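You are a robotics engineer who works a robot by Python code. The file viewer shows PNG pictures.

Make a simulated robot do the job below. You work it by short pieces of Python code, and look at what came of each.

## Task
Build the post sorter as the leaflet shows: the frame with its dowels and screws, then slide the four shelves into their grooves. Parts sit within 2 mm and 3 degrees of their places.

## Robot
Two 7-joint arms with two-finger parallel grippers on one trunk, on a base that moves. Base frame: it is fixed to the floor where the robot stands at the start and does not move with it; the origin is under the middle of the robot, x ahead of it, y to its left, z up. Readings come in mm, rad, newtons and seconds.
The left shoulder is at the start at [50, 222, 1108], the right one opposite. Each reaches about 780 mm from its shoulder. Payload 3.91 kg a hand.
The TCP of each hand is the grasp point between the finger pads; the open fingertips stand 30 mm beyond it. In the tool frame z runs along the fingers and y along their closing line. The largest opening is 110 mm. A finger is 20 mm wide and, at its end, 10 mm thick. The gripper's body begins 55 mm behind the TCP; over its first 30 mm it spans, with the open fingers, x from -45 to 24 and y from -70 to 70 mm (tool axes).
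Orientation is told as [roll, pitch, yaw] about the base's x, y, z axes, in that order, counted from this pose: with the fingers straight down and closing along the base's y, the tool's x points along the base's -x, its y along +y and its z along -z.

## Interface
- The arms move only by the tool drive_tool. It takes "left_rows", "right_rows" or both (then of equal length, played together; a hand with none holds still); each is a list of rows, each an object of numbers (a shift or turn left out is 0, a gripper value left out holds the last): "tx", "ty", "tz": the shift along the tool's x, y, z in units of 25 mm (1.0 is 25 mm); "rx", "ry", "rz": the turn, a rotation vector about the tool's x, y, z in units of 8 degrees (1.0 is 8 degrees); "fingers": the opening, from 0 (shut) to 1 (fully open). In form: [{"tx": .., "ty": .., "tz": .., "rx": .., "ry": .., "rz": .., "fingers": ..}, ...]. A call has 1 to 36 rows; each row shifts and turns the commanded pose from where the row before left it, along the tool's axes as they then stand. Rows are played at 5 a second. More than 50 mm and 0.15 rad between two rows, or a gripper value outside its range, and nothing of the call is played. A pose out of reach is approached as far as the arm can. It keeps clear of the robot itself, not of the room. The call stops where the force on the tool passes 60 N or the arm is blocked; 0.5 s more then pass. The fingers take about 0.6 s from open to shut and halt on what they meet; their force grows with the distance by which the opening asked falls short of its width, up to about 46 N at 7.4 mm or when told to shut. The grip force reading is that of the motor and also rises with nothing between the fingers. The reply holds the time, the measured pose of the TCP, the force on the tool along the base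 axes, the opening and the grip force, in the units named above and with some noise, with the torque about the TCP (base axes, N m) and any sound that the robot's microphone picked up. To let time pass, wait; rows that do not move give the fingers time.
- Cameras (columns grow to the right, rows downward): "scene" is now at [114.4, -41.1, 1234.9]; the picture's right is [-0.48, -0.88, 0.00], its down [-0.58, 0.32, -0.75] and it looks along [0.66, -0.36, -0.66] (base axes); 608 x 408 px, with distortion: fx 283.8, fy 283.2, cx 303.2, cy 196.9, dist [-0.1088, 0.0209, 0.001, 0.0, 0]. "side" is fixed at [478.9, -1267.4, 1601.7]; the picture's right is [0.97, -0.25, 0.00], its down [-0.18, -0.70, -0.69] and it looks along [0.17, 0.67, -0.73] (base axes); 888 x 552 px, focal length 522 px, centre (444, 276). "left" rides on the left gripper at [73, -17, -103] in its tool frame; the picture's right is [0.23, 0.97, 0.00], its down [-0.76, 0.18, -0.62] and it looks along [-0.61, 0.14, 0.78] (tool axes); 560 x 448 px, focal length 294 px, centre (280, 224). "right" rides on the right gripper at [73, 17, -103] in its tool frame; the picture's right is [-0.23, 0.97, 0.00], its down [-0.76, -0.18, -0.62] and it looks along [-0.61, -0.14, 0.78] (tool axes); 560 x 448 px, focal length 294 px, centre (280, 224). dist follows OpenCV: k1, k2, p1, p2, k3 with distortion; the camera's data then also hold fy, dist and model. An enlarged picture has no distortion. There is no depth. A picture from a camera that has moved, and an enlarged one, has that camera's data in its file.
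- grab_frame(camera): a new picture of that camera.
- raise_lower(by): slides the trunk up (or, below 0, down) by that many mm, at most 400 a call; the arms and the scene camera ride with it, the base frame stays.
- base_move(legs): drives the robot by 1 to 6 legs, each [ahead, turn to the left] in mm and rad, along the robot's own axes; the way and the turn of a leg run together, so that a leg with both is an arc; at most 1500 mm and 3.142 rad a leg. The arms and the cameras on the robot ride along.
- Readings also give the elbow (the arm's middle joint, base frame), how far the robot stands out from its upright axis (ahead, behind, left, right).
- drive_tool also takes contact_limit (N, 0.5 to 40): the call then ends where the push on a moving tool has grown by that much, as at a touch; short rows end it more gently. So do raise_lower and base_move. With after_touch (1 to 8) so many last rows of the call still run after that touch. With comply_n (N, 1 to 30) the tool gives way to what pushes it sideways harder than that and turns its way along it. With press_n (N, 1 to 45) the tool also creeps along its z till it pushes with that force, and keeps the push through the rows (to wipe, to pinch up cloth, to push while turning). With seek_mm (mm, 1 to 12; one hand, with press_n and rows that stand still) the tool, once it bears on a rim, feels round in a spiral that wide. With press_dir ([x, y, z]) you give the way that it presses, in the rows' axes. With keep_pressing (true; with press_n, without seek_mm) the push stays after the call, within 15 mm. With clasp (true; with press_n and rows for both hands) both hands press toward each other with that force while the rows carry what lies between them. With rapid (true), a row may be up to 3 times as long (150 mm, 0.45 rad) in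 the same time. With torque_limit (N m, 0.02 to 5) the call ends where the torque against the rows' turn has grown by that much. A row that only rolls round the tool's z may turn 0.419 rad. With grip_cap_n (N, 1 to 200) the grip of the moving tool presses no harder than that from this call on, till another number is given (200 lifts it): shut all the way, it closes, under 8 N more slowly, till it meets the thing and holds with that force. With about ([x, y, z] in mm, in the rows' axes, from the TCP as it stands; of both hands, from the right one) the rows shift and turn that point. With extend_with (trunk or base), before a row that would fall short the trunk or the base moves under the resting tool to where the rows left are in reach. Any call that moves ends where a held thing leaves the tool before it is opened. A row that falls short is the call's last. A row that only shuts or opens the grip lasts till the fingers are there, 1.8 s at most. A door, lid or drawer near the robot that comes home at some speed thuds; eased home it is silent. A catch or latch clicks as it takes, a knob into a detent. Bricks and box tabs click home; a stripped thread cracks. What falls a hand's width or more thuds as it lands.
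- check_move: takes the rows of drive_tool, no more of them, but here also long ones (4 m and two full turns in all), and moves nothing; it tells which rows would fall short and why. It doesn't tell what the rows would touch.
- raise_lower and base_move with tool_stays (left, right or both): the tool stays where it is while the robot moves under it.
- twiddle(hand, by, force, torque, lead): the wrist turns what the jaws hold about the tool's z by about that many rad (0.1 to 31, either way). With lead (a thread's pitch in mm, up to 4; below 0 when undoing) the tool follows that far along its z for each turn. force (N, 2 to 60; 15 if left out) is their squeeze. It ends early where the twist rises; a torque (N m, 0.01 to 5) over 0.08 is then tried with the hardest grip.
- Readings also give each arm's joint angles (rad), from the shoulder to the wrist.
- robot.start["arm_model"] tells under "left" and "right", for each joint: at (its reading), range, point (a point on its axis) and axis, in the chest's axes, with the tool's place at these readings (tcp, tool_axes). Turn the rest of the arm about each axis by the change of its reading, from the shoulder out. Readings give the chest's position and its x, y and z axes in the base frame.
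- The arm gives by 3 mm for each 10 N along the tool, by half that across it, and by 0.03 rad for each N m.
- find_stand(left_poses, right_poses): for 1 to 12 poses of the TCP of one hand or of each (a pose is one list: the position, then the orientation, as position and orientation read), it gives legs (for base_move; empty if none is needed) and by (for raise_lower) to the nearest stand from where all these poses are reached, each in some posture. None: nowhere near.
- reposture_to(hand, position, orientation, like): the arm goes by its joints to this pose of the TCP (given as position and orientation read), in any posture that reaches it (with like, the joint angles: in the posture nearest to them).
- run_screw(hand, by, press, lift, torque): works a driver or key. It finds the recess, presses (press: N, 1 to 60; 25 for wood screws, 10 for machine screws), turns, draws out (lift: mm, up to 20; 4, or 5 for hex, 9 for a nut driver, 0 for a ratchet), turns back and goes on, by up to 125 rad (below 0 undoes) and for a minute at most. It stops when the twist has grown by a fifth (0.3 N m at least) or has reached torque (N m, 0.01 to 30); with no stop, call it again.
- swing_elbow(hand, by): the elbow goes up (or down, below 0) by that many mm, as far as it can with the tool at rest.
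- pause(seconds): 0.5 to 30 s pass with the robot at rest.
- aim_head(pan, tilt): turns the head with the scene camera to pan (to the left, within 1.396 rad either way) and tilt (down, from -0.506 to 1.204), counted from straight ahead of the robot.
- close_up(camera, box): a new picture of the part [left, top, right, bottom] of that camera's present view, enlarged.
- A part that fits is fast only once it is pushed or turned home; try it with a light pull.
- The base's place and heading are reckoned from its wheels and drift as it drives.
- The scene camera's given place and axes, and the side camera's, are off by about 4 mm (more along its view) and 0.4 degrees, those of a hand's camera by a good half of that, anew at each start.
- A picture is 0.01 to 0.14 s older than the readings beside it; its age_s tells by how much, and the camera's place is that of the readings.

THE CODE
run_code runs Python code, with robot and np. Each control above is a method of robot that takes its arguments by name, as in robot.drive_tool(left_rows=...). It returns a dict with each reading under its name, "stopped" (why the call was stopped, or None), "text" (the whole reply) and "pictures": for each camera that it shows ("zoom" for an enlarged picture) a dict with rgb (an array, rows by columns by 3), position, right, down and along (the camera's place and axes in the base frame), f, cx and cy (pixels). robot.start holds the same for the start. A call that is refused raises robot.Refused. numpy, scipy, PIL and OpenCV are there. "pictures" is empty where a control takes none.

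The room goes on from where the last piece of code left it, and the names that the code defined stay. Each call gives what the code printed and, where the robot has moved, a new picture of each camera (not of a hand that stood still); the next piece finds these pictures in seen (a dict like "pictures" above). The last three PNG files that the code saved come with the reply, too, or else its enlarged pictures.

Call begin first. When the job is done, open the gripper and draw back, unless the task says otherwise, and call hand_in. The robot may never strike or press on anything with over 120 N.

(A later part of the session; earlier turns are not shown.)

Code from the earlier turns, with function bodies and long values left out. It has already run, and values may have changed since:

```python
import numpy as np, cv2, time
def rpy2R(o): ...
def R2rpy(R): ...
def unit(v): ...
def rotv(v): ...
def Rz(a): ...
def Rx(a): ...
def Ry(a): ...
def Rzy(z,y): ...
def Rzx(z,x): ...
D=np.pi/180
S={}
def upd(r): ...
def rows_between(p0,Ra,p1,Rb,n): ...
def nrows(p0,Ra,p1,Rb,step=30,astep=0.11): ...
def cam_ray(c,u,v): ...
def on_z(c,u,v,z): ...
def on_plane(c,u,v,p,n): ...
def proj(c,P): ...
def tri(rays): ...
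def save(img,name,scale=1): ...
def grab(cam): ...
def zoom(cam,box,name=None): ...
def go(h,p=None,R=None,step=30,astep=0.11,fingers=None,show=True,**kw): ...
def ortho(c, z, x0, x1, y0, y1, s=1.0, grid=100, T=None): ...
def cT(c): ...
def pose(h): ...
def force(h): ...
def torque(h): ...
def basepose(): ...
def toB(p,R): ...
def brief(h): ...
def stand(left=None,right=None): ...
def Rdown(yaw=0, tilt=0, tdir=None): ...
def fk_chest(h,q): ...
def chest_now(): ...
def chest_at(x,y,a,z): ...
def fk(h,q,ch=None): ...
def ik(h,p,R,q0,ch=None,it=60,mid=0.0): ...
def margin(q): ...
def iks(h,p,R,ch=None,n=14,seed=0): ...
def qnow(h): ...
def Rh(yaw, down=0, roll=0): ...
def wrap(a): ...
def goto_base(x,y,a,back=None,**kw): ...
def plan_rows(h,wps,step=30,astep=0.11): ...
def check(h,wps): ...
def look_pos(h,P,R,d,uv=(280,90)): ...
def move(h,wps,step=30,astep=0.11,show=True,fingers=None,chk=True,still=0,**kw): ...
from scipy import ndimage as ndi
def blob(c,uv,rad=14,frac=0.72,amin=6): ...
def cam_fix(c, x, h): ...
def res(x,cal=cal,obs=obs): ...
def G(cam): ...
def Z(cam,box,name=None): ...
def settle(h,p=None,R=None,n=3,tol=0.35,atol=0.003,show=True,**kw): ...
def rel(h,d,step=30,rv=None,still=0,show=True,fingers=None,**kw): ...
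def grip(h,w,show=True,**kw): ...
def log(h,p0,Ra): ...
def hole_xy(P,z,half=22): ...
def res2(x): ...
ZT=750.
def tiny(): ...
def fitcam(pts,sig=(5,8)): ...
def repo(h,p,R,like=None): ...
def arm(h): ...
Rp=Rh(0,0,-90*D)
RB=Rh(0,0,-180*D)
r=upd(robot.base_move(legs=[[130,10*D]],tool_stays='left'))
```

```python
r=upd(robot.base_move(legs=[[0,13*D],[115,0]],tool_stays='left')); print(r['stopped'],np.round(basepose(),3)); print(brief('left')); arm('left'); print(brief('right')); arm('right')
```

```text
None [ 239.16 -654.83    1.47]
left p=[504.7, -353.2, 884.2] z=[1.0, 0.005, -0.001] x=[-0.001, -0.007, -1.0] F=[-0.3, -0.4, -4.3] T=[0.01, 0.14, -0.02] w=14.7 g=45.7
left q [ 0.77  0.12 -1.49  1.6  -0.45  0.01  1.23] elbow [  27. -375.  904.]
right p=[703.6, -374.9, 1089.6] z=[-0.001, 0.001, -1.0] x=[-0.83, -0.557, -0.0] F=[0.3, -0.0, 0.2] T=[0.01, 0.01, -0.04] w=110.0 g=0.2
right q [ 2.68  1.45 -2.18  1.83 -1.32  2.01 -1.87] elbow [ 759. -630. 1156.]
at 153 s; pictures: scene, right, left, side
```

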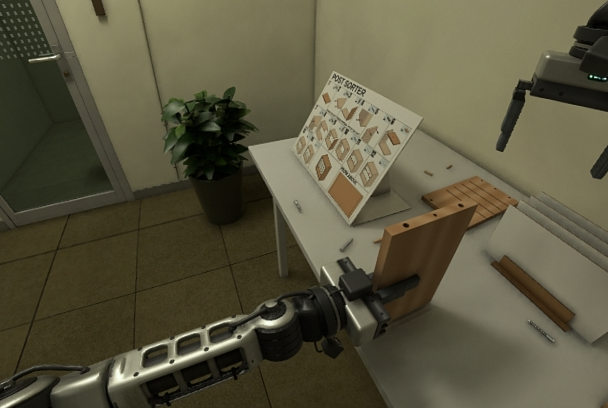

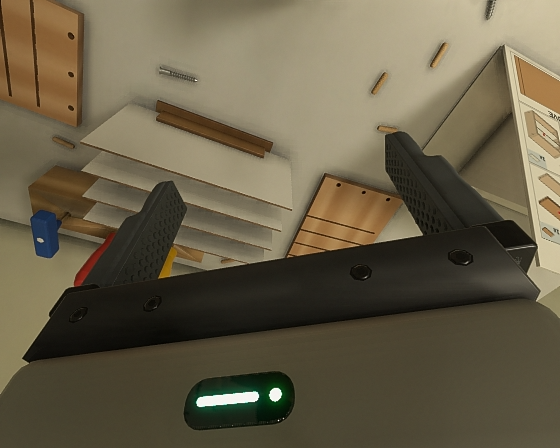

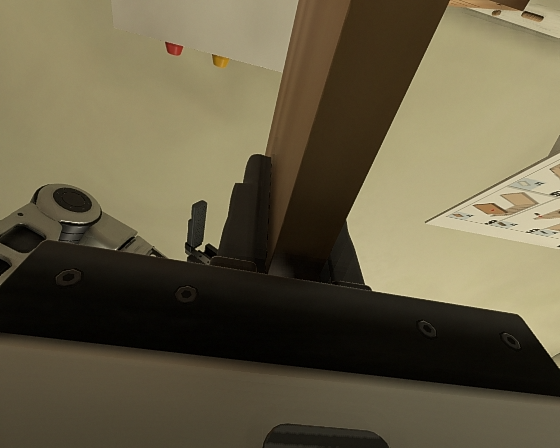

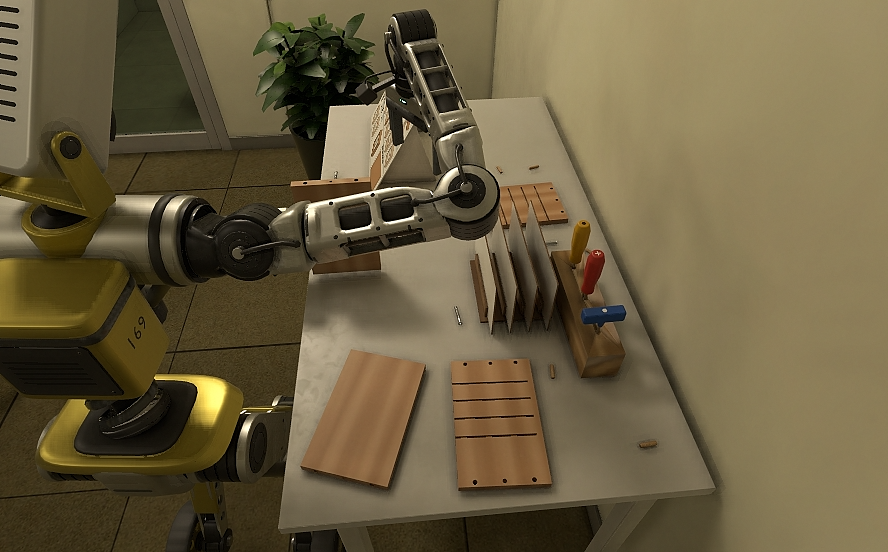

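```python
settle('left',[505,-365,880],RB,n=3,tol=1)
r=rel('left',[0,0,-16],step=1.5,contact_limit=5); upd(robot.pause(seconds=0.5)); print(brief('left'))
def find_dowel(h,P,z=754.,half=30,name='a.png',kind='dowel',s=8):
    c=G(h); P=np.array([P[0],P[1],z]); uv=proj(c,P); d=np.linalg.norm(P-c['position']); r=max(half*1.35*c['f']/d,38)
    W,H=c['rgb'].shape[1],c['rgb'].shape[0]
    cz=Z(h,[max(0,uv[0]-r*1.25),max(0,uv[1]-r),min(W,uv[0]+r*1.25),min(H,uv[1]+r)])
    x0,x1,y0,y1=P[0]-half,P[0]+half,P[1]-half,P[1]+half
    im=ortho(cz,z,x0,x1,y0,y1,s,0); f=cv2.GaussianBlur(im,(0,0),1.5).astype(float)
    sat=(f[...,0]-f[...,2])/(f[...,0]+5); bg=np.median(sat[f[...,0]>10])
    m=(sat>bg+0.16)&(f[...,0]>25)
    m=ndi.binary_fill_holes(ndi.binary_opening(m,iterations=2)); lab,n=ndi.label(m)
    best=None
    for k in range(1,n+1):
        yy,xx=np.nonzero(lab==k)
        if len(yy)<80*s*s or len(yy)>400*s*s: continue
        X=x1-yy/s;Y=y1-xx/s; dd=np.hypot(X.mean()-P[0],Y.mean()-P[1])
        if best is None or dd<best[0]: best=(dd,X,Y,k)
    if best is None: save(im,name); print('no dowel'); return None
    _,X,Y,k=best; A=np.column_stack([X,Y]); mu=A.mean(0); w,V=np.linalg.eigh(np.cov(A.T)); e=V[:,1]; n_=V[:,0]
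    t=(A-mu)@e; u=(A-mu)@n_
    t0,t1=np.percentile(t,[0.3,99.7]); u0,u1=np.percentile(u,[1,99]); mu=mu+e*(t0+t1)/2+n_*(u0+u1)/2
    cs,_=cv2.findContours((lab==k).astype(np.uint8),cv2.RETR_EXTERNAL,cv2.CHAIN_APPROX_NONE); cv2.drawContours(im,cs,-1,(0,255,0),1)
    save(cv2.resize(im,None,fx=0.6,fy=0.6,interpolation=cv2.INTER_AREA),name)
    print('dowel',np.round(mu,2),'dir',round(np.degrees(np.arctan2(e[1],e[0])),1),'len',round(t1-t0,1),'wid',round(u1-u0,1))
    return np.r_[mu,z],np.r_[e,0]
R=Rdown(-5*D)
move('right',[([700,-260,1040],R),([672,-236,900],R)],fingers=40/110); arm('right')
move('right',[([672,-236,840],R)],still=2); arm('right')
d=find_dowel('right',[677,-236])
```

```text
settled 2 err [-0.82 -1.13 -1.7 ] 0.0059
STOP stopped in row 10 (left hand): the force on the tool changed by as much as was asked; the commanded pose now lies on the row's line, as far along as the tool got
left p=[505.0, -364.4, 869.1] z=[1.0, -0.001, -0.0] x=[-0.0, 0.005, -1.0] F=[0.2, 0.2, -2.3] T=[-0.01, -0.05, 0.04] w=14.7 g=45.9
left p=[505.0, -364.4, 869.1] z=[1.0, 0.0, -0.0] x=[-0.0, 0.005, -1.0] F=[-0.1, -0.9, -2.9] T=[0.01, 0.09, 0.01] w=14.7 g=45.9
right p=[672.9, -236.5, 899.9] z=[0.007, -0.002, -1.0] x=[-0.997, 0.083, -0.007] F=[0.4, -0.6, -0.3] T=[0.03, 0.01, -0.03] w=39.7 g=0.1
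right q [ 1.95  1.08 -2.16  1.55 -1.39  1.33 -1.2 ] elbow [ 735. -509. 1157.]
right p=[672.1, -235.4, 840.8] z=[-0.003, 0.003, -1.0] x=[-0.996, 0.092, 0.003] F=[0.3, 0.0, 0.5] T=[-0.04, 0.04, -0.01] w=39.7 g=0.0
right q [ 1.81  1.05 -2.17  1.51 -1.42  1.18 -1.19] elbow [ 731. -501. 1136.]
dowel [ 677.31 -233.69] dir 173.7 len 30.8 wid 7.7
at 162 s; pictures: scene, right, left, side, a.png
```

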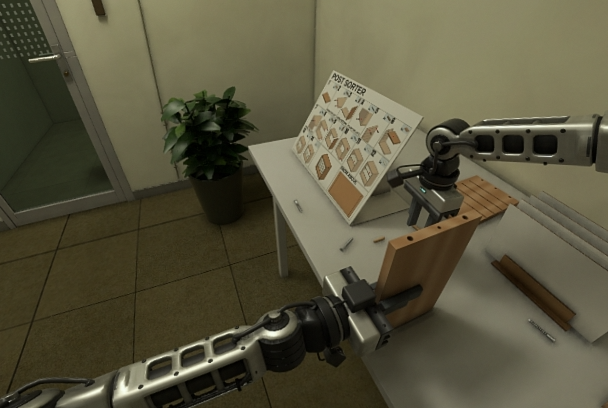

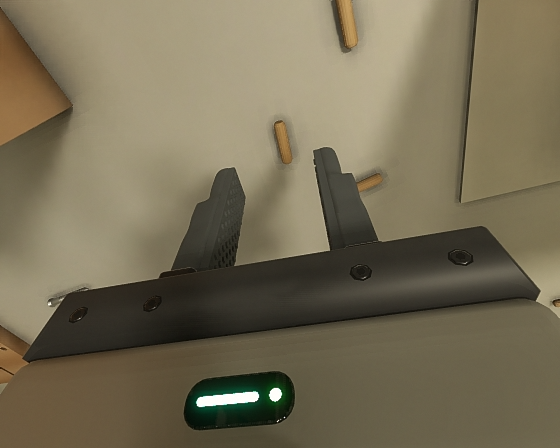

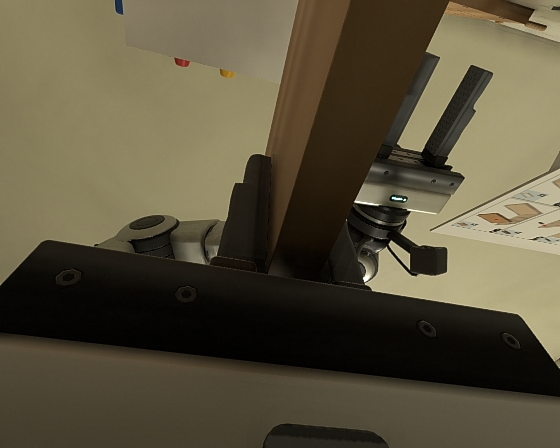

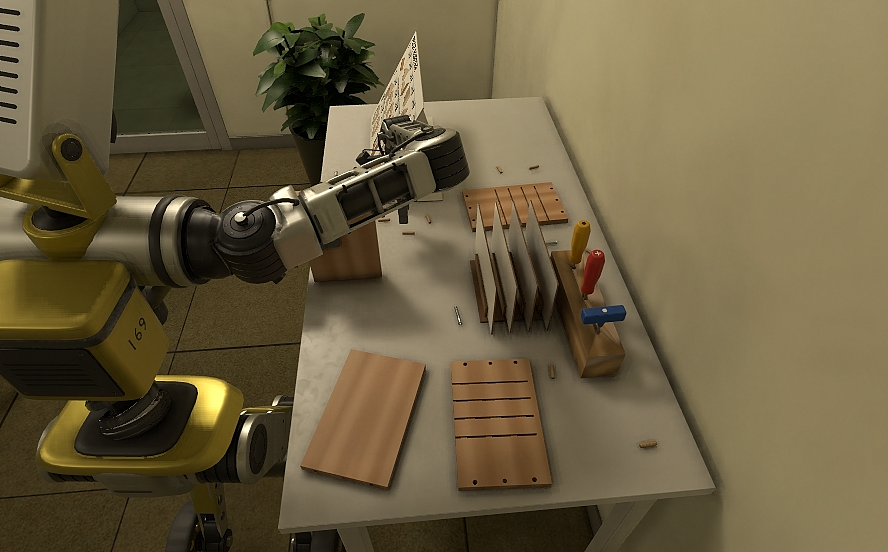

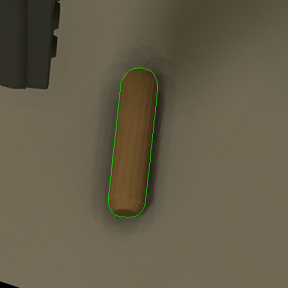

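```python
def pick_small(h,P,e,off=12,tilt=0.0,w=22,zc=4.0,lift=40,close=True):
    # P centre, e horizontal direction of the free end (tool -x); grip point is off mm behind the centre
    yaw=np.arctan2(e[1],e[0]); R=Rdown(yaw,tilt)
    tip=np.array([P[0],P[1],ZT])-off*np.array(e)
    tcp=tip-30*R[:,2]+np.array([0,0,10*np.sin(abs(tilt))])
    move(h,[(tcp+[0,0,22],R)],fingers=w/110,show=False,step=15)
    settle(h,tcp+[0,0,7],R,n=3,tol=0.9,atol=0.006)
    r=rel(h,[0,0,-11],step=1.2,contact_limit=1.5)
    return R
def tool_pt(h,P):
    p,R=pose(h); return R.T@(np.array(P)-p)
def world_pt(h,t):
    p,R=pose(h); return p+R@np.array(t,float)
P,e=d; e=-e if e[0]<0 else e
pick_small('right',P,e)
print('dowel in tool',tool_pt('right',P))
grip('right',0)
rel('right',[0,0,40],step=6)
c=Z('right',[220,120,340,216],'a.png')
```

```text
settled 2 err [-0.36 -0.89  0.6 ] 0.0069
STOP stopped in row 9 (right hand): the force on the tool changed by as much as was asked; the commanded pose now lies on the row's line, as far along as the tool got
right p=[665.3, -232.7, 780.0] z=[0.0, 0.004, -1.0] x=[-0.995, 0.104, 0.0] F=[-0.4, -0.1, 0.1] T=[-0.04, -0.02, 0.04] w=21.7 g=0.2
dowel in tool [-12.02   0.11  26.  ]
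right p=[665.4, -232.6, 780.0] z=[0.0, 0.004, -1.0] x=[-0.994, 0.105, 0.0] F=[-0.4, -0.1, 0.0] T=[-0.0, 0.02, -0.04] w=6.4 g=46.0
right p=[665.2, -233.0, 820.7] z=[0.0, 0.004, -1.0] x=[-0.995, 0.104, 0.0] F=[-0.5, 0.0, -0.3] T=[-0.02, -0.0, -0.01] w=6.4 g=45.6
at 170 s; pictures: scene, right, left, side, a.png
```

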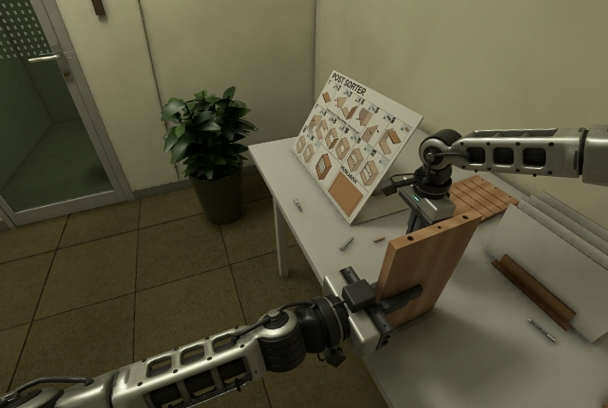

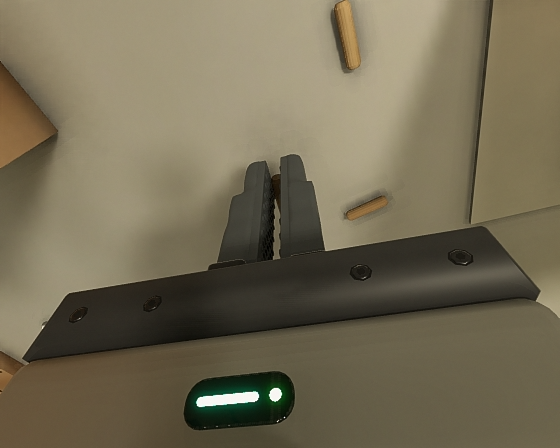

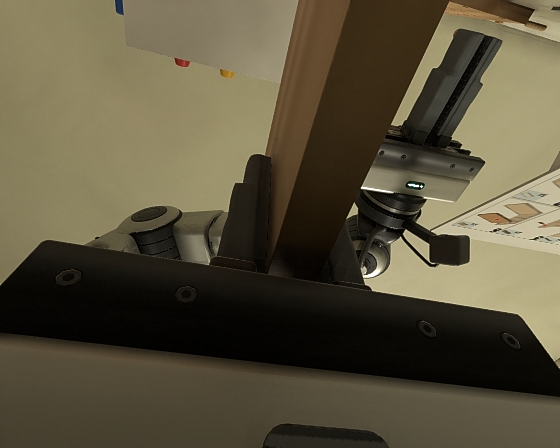

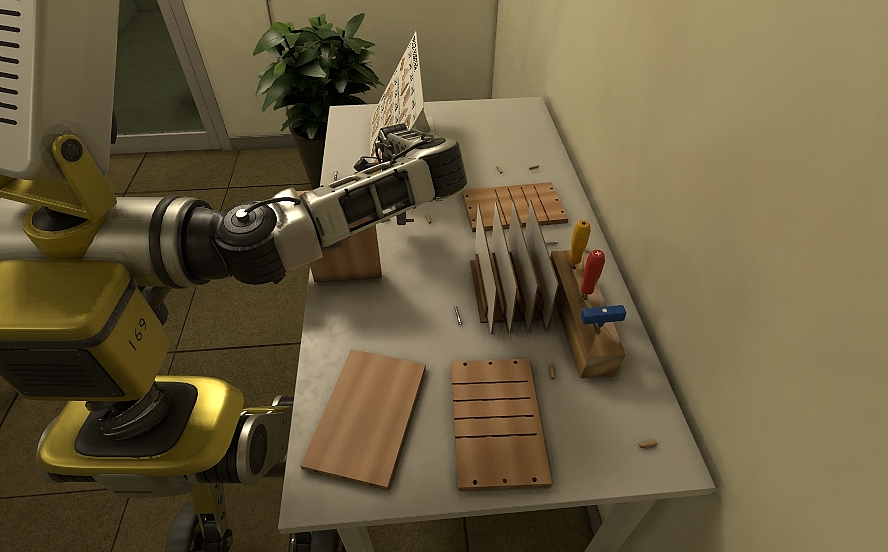

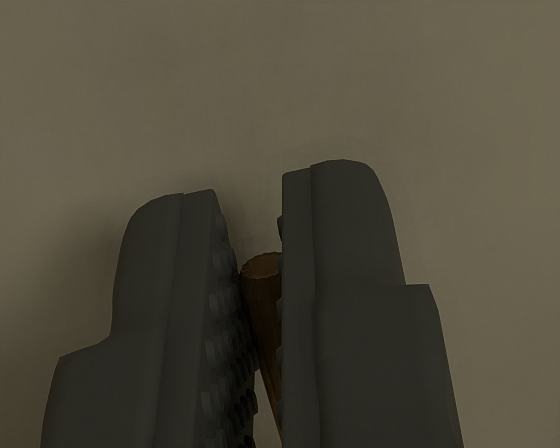

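```python
def edge_blob(c,P,rmm=4.,n_=(0,0,1),s=10,half=9):
    # centre of a dark round hole near P on the plane z=P[2], by circle fit in an ortho picture
    P=np.array(P,float); im=ortho(c,P[2],P[0]-half,P[0]+half,P[1]-half,P[1]+half,s,0)
    g=cv2.GaussianBlur(im[...,0].astype(np.float32),(0,0),1.5); lg=np.log(g+8)
    gy,gx=np.gradient(lg); best=None
    th=np.linspace(0,2*np.pi,48,endpoint=False)
    for r in (rmm-0.2,rmm,rmm+0.2,rmm+0.4):
        sc=np.zeros_like(g)
        for t in th:
            dy,dx=np.sin(t)*r*s,np.cos(t)*r*s
            rad=np.clip(gx*np.cos(t)+gy*np.sin(t),-0.05,0.05)
            sc+=cv2.warpAffine(rad,np.float32([[1,0,dx],[0,1,dy]]),(g.shape[1],g.shape[0]),flags=cv2.INTER_LINEAR|cv2.WARP_INVERSE_MAP)
        k=np.unravel_index(sc.argmax(),sc.shape)
        if best is None or sc.max()>best[0]: best=(sc.max(),k,r)
    sc,k,r=best; im=im.copy(); cv2.circle(im,(int(k[1]),int(k[0])),int(r*s),(0,255,0),1)
    return np.array([P[0]+half-k[0]/s,P[1]+half-k[1]/s,P[2]]),r,sc/48,im
def zoom_at(cam,P,half=20,name=None,c=None):
    if c is None: c=G(cam)
    P=np.array(P,float); uv=proj(c,P); d=np.linalg.norm(P-c['position']); H,W=c['rgb'].shape[:2]; r=max(half*c['f']/d,H/12.)
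    a=W/H; u=np.clip(uv[0],r*a,W-r*a); v=np.clip(uv[1],r,H-r)
    return Z(cam,[u-r*a,v-r,u+r*a,v+r],name)
def holes_view(cam,Ps,rs,half=9):
    c=G(cam); out=[];ims=[]
    for P,r in zip(Ps,rs):
        cz=zoom_at(cam,P,20,c=c); q,rr,sc,im=edge_blob(cz,P,r,half=half); out.append((cz['position'],unit(q-cz['position']),q)); ims.append(im)
        print('  ',cam,np.round(q,2),round(rr,1),round(sc,3))
    return out,np.hstack(ims)
HB=[np.array([x,-364.4,989.]) for x in (488.5,535.5,582.5)]
move('right',[([690,-250,1080],None)],show=False)
views=[];ims=[]
for yaw,dn in [(165,75),(135,45)]:
    R=Rh(yaw*D,dn*D); p=look_pos('right',HB[1],R,240,(280,95)); print(p)
    move('right',[(p,R)],still=2); arm('right')
    o,im=holes_view('right',HB,[4,2.5,4],half=12); views.append(o); ims.append(im)
save(np.vstack(ims),'a.png')
for j in range(3): print(tri([v[j][:2] for v in views]))
```

```text
[ 578.52 -380.   1111.28]
right p=[577.4, -379.6, 1112.6] z=[-0.246, 0.066, -0.967] x=[-0.934, 0.251, 0.255] F=[0.7, 0.3, -0.8] T=[-0.02, 0.02, 0.01] w=6.4 g=46.0
right q [ 2.32  1.4  -1.69  2.04 -0.98  1.84 -0.62] elbow [ 755. -607. 1157.]
   right [ 488.9 -365.   989. ] 3.8 0.05
   right [ 535.8 -365.3  989. ] 2.3 0.05
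   right [ 582.9 -365.4  989. ] 3.8 0.05
[ 603.87 -438.33 1072.1 ]
right p=[604.1, -438.9, 1071.7] z=[-0.501, 0.5, -0.706] x=[-0.501, 0.497, 0.708] F=[-0.1, 0.5, -0.9] T=[-0.02, -0.02, 0.01] w=6.4 g=46.1
right q [ 2.42  2.09 -1.68  2.31 -1.01  1.62 -0.42] elbow [ 721. -743. 1004.]
   right [ 487.9 -363.8  989. ] 3.8 0.05
   right [ 535.1 -363.9  989. ] 2.3 0.05
   right [ 582.3 -364.   989. ] 3.8 0.05
(array([ 489.47, -364.77,  991.42]), [0.11, 0.11])
(array([ 536.  , -364.96,  991.38]), [0.26, 0.26])
(array([ 582.66, -365.07,  991.37]), [0.27, 0.27])
at 176 s; pictures: scene, right, side, a.png
```

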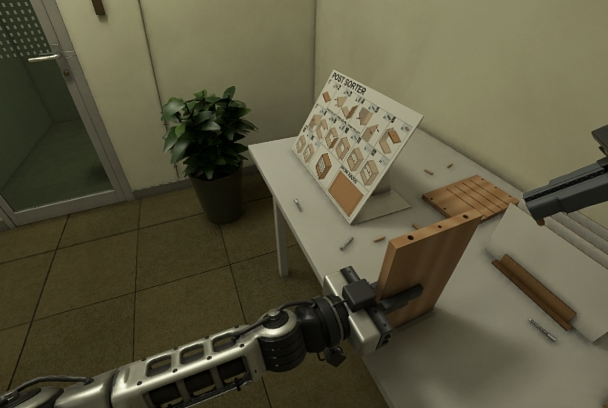

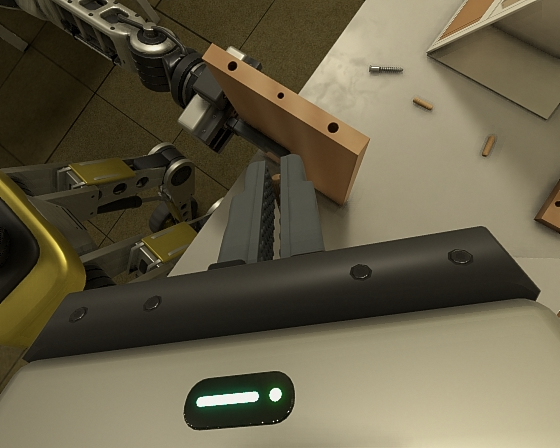

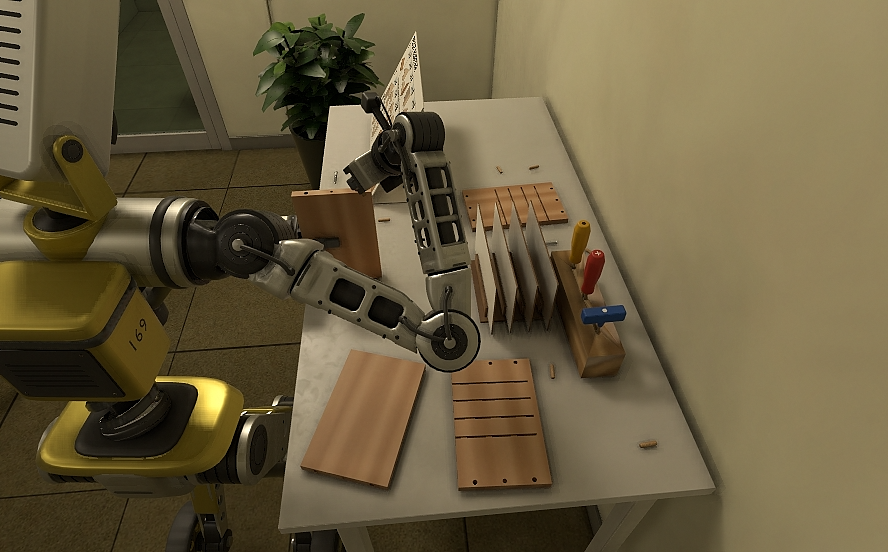

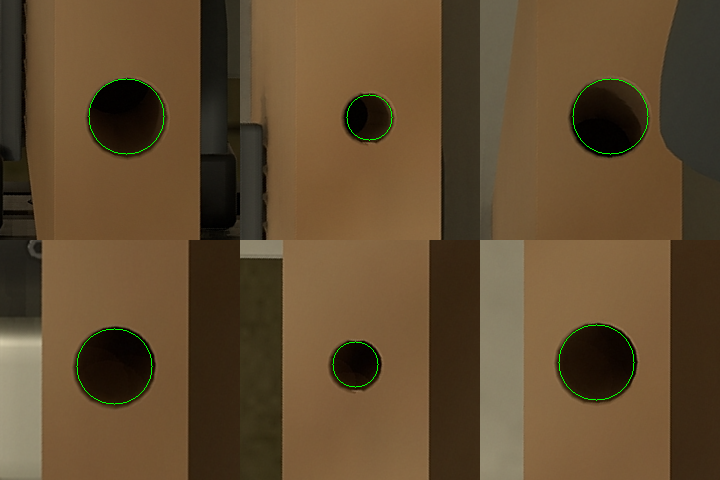

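```python
HB=[np.array([488.9,-364.9,990.]),np.array([535.8,-365.1,990.]),np.array([582.8,-365.2,990.])]
TIP=np.array([-27.,0,26.])
Ri=Rh(150*D,0)
def tcp_for(P,R,t): return np.array(P,float)-R@np.array(t,float)
move('right',[(tcp_for(HB[2]+[10,-10,45],Ri,TIP),Ri)],astep=0.08); arm('right')
settle('right',tcp_for(HB[2]+[0,0,6],Ri,TIP),Ri,n=4,tol=0.8,atol=0.006); arm('right')
r=upd(robot.aim_head(pan=-0.7,tilt=0.55))
def mark(c,Ps,col=(0,255,0),r=4):
    im=c['rgb'].copy() if isinstance(c,dict) else c
    for P in Ps:
        u,v=proj(c,P); cv2.drawMarker(im,(int(round(u-0.5)),int(round(v-0.5))),col,cv2.MARKER_CROSS,2*r,1)
    return im
def hcat(ims,h=400): return np.hstack([cv2.resize(i,(int(i.shape[1]*h/i.shape[0]),h),interpolation=cv2.INTER_AREA) for i in ims])
a=zoom_at('scene',HB[2]+[0,0,12],30); b=zoom_at('side',HB[2]+[0,0,12],30)
save(mark(a,[HB[2],world_pt('right',TIP)]),'a.png'); save(mark(b,[HB[2],world_pt('right',TIP)]),'b.png')
```

```text
right p=[614.8, -387.8, 1061.1] z=[-0.865, 0.502, 0.004] x=[0.004, -0.001, 1.0] F=[-0.0, 0.9, -0.8] T=[-0.02, 0.01, 0.01] w=6.4 g=46.1
right q [ 2.59  2.25 -2.23  2.   -0.57  1.32 -1.14] elbow [ 695. -737.  955.]
settled 3 err [-0.81  0.08  0.  ] 0.0045
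right q [ 2.53  2.24 -2.34  1.98 -0.57  1.27 -1.29] elbow [ 695. -744.  956.]
at 182 s; pictures: scene, right, left, side, a.png, b.png
```

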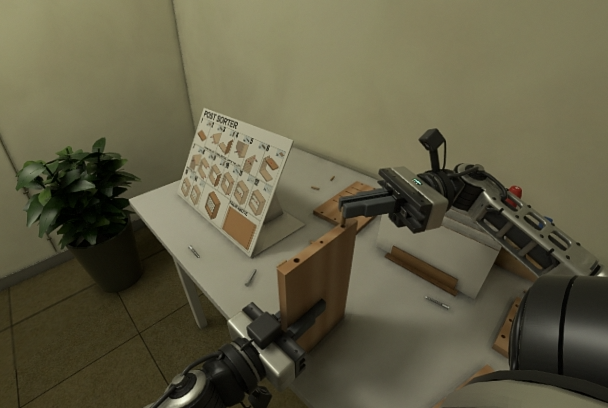

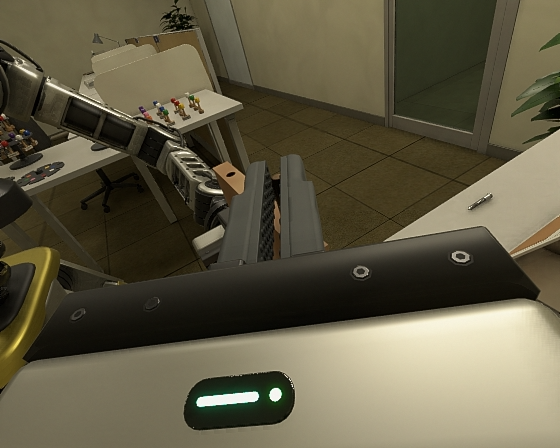

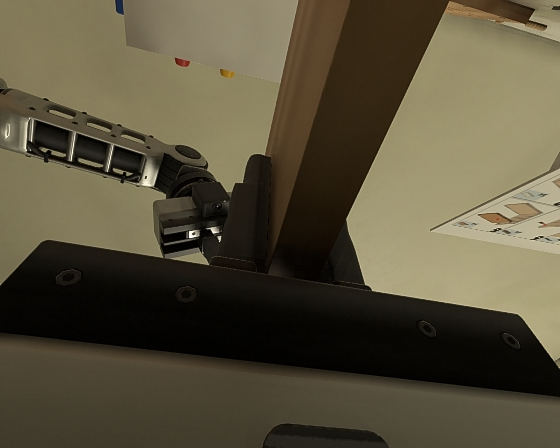

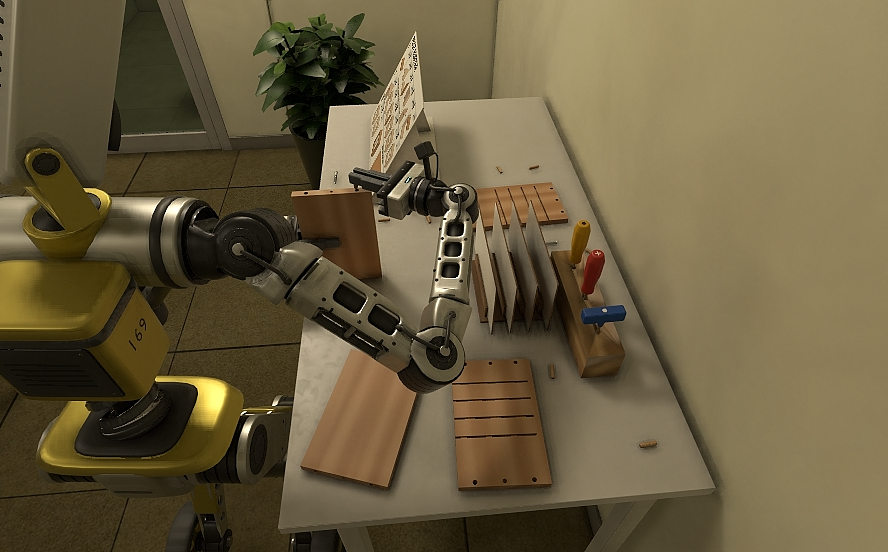

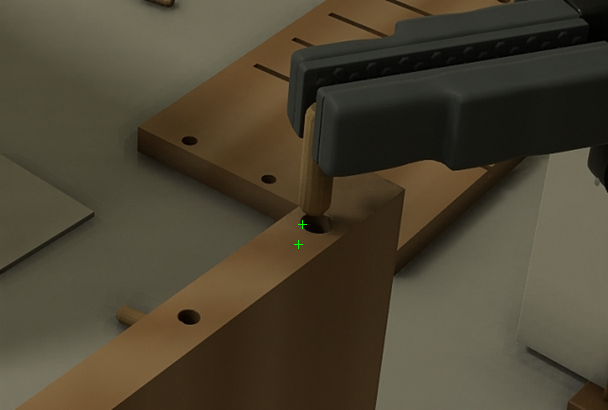

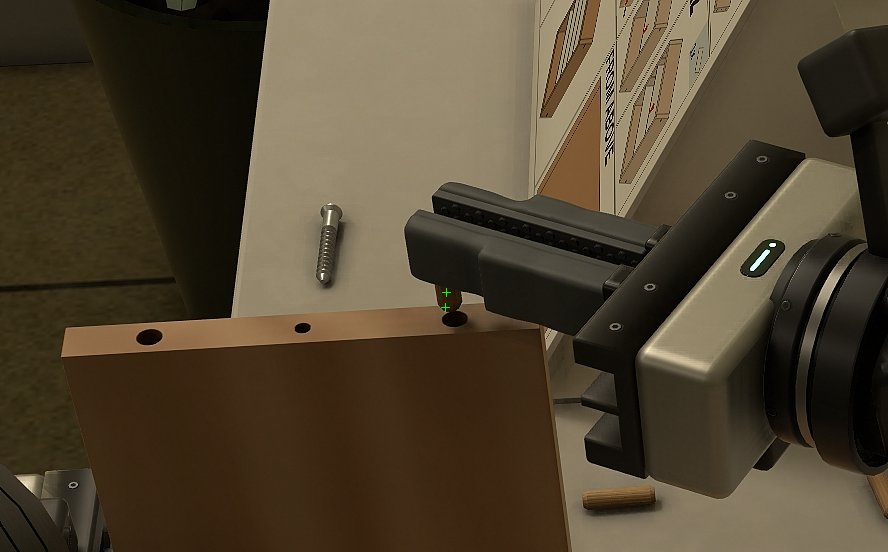

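```python
def offs(a,b,ha,hb,ta,tb):
    H,e1=tri([cam_ray(a,*ha),cam_ray(b,*hb)]); T,e2=tri([cam_ray(a,*ta),cam_ray(b,*tb)])
    print('hole',H,e1,'tip',T,e2,'tip-hole',T-H); return T-H
o=offs(a,b,(316,224),(455,318),(314,210),(449,305))
print(world_pt('right',TIP)-HB[2])
save(hcat([a['rgb'][170:260,270:360],b['rgb'][270:340,415:485]],540),'a.png')
```

```text
hole [ 586.6  -368.62  992.26] [3.21, 3.21] tip [ 585.32 -368.5   997.27] [3.17, 3.17] tip-hole [-1.28  0.11  5.01]
[ 0.91 -0.1   5.9 ]
at 182 s; pictures: a.png
```

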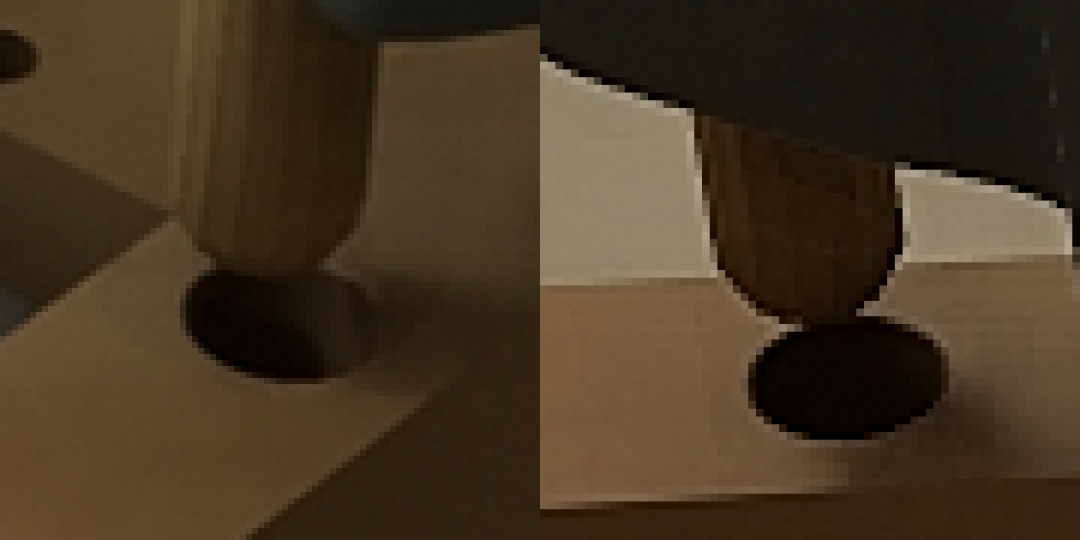

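```python
rel('right',[1.0,0,0],still=1)
r=rel('right',[0,0,-16],step=1,contact_limit=5); print(world_pt('right',TIP)-HB[2]); print(brief('left'))
a=zoom_at('scene',HB[2]+[0,0,12],30,'a.png')
```

```text
right p=[606.1, -378.2, 1023.0] z=[-0.864, 0.504, -0.003] x=[-0.002, 0.002, 1.0] F=[0.1, 0.2, -0.4] T=[-0.02, -0.02, 0.02] w=6.4 g=45.9
STOP stopped in row 11 (right hand): the force on the tool changed by as much as was asked; the commanded pose now lies on the row's line, as far along as the tool got
right p=[607.0, -377.5, 1014.5] z=[-0.865, 0.502, 0.005] x=[0.004, -0.002, 1.0] F=[-0.1, -0.0, 0.8] T=[-0.0, 0.02, 0.0] w=6.4 g=46.3
[ 1.61  0.78 -2.38]
left p=[504.3, -363.9, 869.9] z=[1.0, 0.0, 0.004] x=[0.004, 0.002, -1.0] F=[-0.7, -0.4, 0.2] T=[-0.0, 0.37, -0.01] w=14.8 g=46.1
at 186 s; pictures: scene, right, left, side, a.png
```

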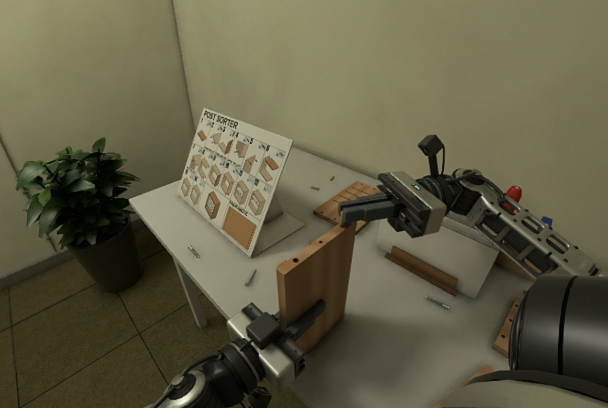

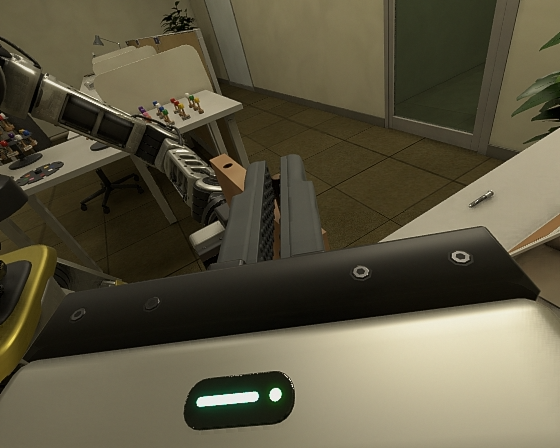

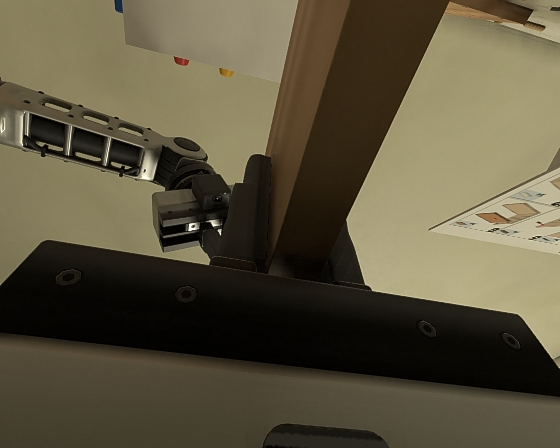

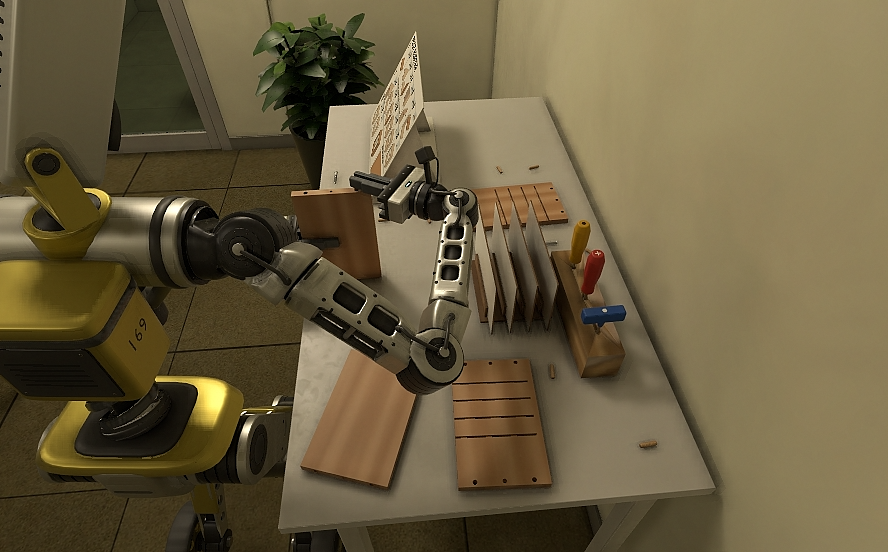

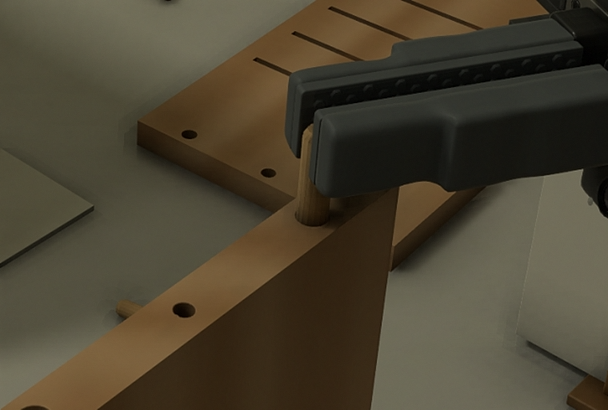

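```python
for i in range(7):
    r=rel('right',[0,0,-2],step=1,still=2,show=False)
    print(np.round(world_pt('right',TIP)-HB[2],1),np.round(force('right'),1),np.round(torque('right'),2),S['right_grip_width'],[l for l in r['text'].split('\n') if 'sound' in l or 'hear' in l or 'click' in l])
    if force('right')[2]>28 or (world_pt('right',TIP)-HB[2])[2]<-13: break
a=zoom_at('scene',HB[2]+[0,0,12],30,'a.png')
```

```text
[ 1.6  0.8 -2.6] [ 0.1 -0.4  5.1] [ 0.03  0.17 -0.05] 6.4 []
[ 2.  -0.  -4.2] [-0.  -0.3  7.3] [0.05 0.16 0.06] 6.4 []
[ 0.9  1.1 -4.9] [-0.1  0.2 10.3] [0.05 0.17 0.  ] 6.4 []
[ 0.3  1.  -6.2] [ 0.7  0.3 13.6] [0.1  0.26 0.  ] 6.4 []
[ 0.4  0.9 -5.6] [ 0.7  0.3 14.6] [0.15 0.26 0.04] 6.4 []
[ 1.6  0.7 -7.7] [-1.6 -0.7 16.7] [0.15 0.36 0.01] 6.4 []
[ 1.7  2.  -7.7] [-1.5 -0.  17.3] [0.27 0.46 0.  ] 6.4 []
at 192 s; pictures: scene, right, left, side, a.png
```

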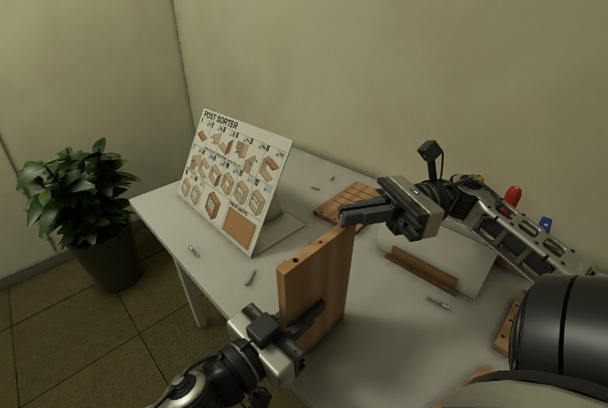

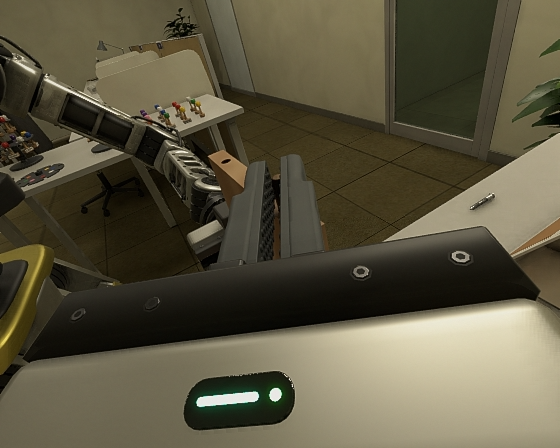

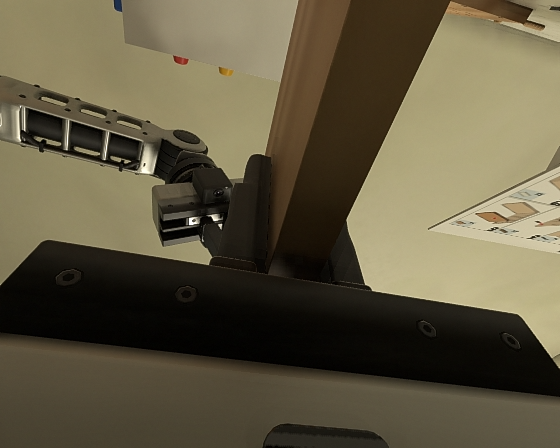

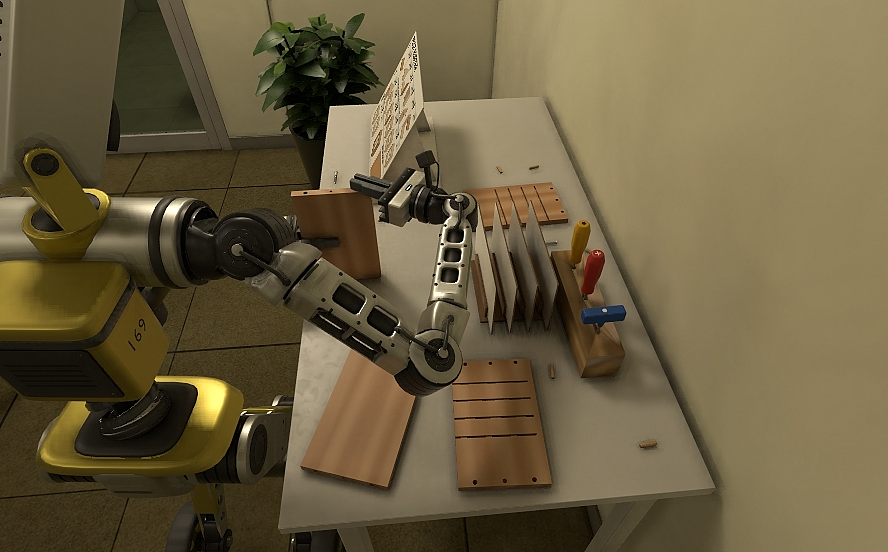

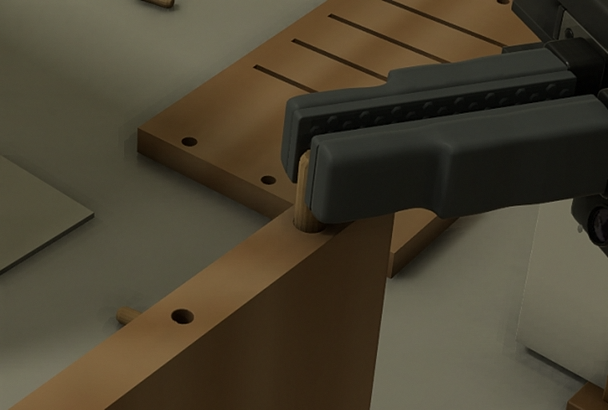

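```python
rel('right',[0,0,7],step=2,still=2)
grip('right',24)
rel('right',[0,0,45],step=10)
a=zoom_at('scene',HB[2]+[0,0,12],30,'a.png')
Rp_=Rdown(-30*D)
move('right',[([600,-375,1085],Rp_)],fingers=0,astep=0.08); arm('right')
settle('right',HB[2]+[0,0,30+30],Rp_,tol=1,atol=0.008); arm('right')
b=zoom_at('scene',HB[2]+[0,0,12],30,'b.png')
```

```text
right p=[607.2, -376.5, 1009.2] z=[-0.865, 0.501, 0.004] x=[0.003, -0.002, 1.0] F=[-0.4, -0.9, 3.6] T=[0.09, 0.18, -0.02] w=6.4 g=46.4
right p=[606.0, -377.3, 1006.8] z=[-0.865, 0.501, -0.003] x=[-0.002, 0.003, 1.0] F=[0.1, -0.1, 0.1] T=[-0.03, 0.0, 0.02] w=24.1 g=0.0
right p=[605.6, -378.0, 1052.1] z=[-0.865, 0.501, -0.004] x=[-0.002, 0.004, 1.0] F=[0.2, -1.4, 0.6] T=[0.01, 0.01, 0.02] w=24.1 g=0.1
right p=[600.7, -375.5, 1084.1] z=[0.0, 0.001, -1.0] x=[-0.867, 0.499, 0.0] F=[-0.3, -0.4, 0.1] T=[-0.03, 0.0, 0.0] w=0.2 g=34.7
right q [ 2.31  1.34 -1.79  2.08 -1.17  1.93 -0.37] elbow [ 755. -594. 1167.]
settled 2 err [1.   0.89 0.3 ] 0.0033
right q [ 2.23  1.33 -1.81  2.14 -1.23  1.81 -0.32] elbow [ 753. -584. 1164.]
at 202 s; pictures: scene, right, left, side, a.png, b.png
```

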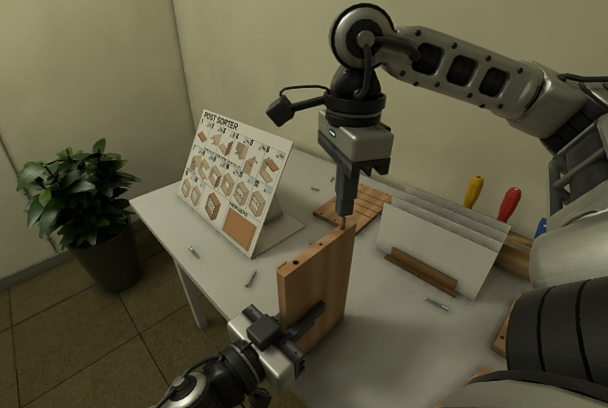

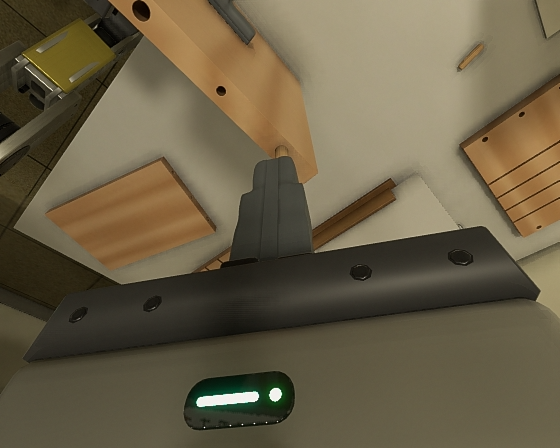

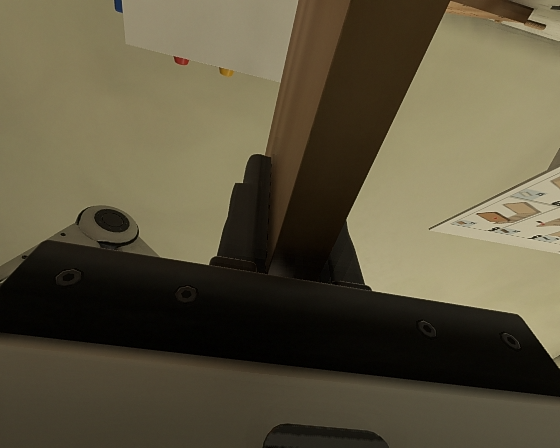

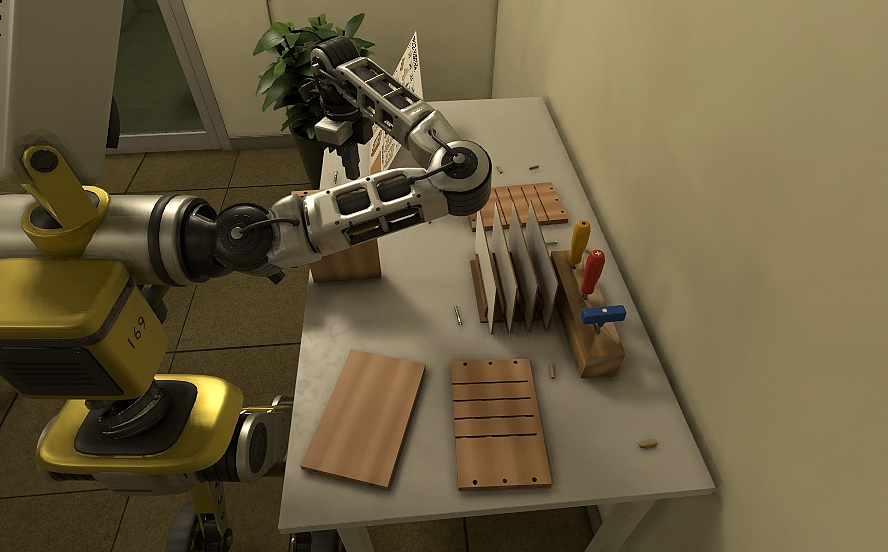

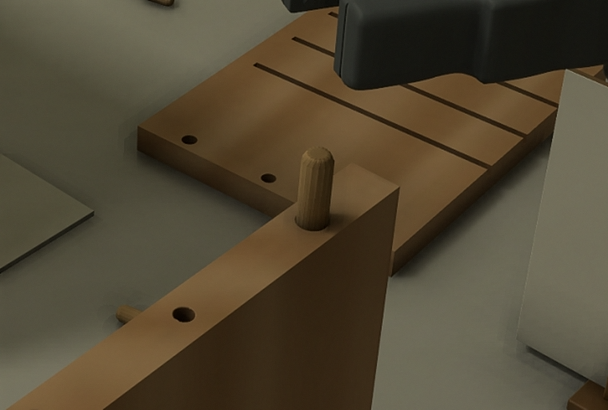

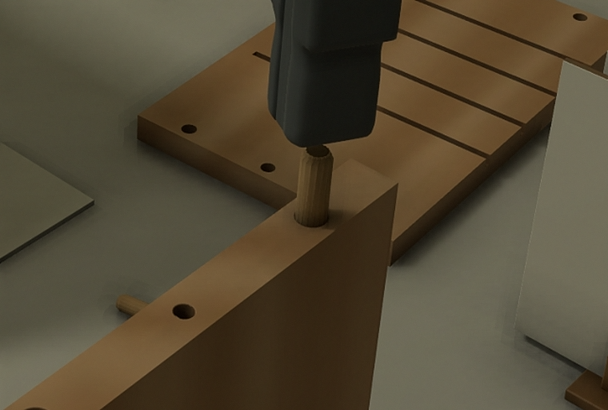

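```python
def extra(r):
    std=('t:','left_','right_','trunk','robot x','stands','chest','head pan','left joints','right joints','stops so')
    return [l for l in r['text'].split('\n') if not l.startswith(std)]
r=rel('right',[0,0,-14],step=1.5,contact_limit=4,show=False); print('touch',pose('right')[0][2]-30-990)
for i in range(16):
    r=rel('right',[0,0,-2],step=1,still=2,show=False)
    print(round(pose('right')[0][2]-30-990,1),np.round(force('right'),1),np.round(force('left'),1),extra(r))
    if force('right')[2]>42: break
a=zoom_at('scene',HB[2]+[0,0,12],30,'a.png')
```

```text
STOP stopped in row 10 (right hand): the force on the tool changed by as much as was asked; the commanded pose now lies on the row's line, as far along as the tool got
touch 20.0
19.9 [-0.  -1.   5.2] [-0.6  0.3  1.5] []
19.9 [-0.8 -1.4 10.2] [-0.2 -0.4 -1.4] []
19.8 [-0.4 -0.3 13.9] [ 1.6 -1.  -1. ] []
19.7 [-0.8 -0.  18.5] [-1.2  0.8 -2.3] []
16.8 [ 0.2 -0.2 21.6] [ 0.6  1.3 -0.3] []
16.0 [ 3.  -0.  23.5] [ 0.4  1.9 -3.4] []
16.3 [ 2.2  0.8 26.1] [ 2.3  3.1 -4. ] []
16.2 [ 2.3  0.1 28.1] [ 1.5  1.4 -4.6] []
14.4 [ 1.2  0.1 30.8] [ 2.1  2.6 -1.1] []
13.6 [ 3.9 -1.  31.4] [ 0.5  2.9 -3.1] []
13.3 [ 2.9  0.5 34. ] [-0.9  1.7 -5. ] []
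12.4 [ 2.7  0.6 35.6] [ 1.3 -0.7 -1.8] []
11.1 [ 2.9 -0.4 38.7] [-0.   2.  -6.5] []
10.7 [ 2.8 -1.5 39.4] [ 2.3 -1.  -2.7] []
8.2 [ 4.3 -2.3 42.9] [-0.9  2.2 -6.6] []
at 218 s; pictures: scene, right, left, side, a.png
```

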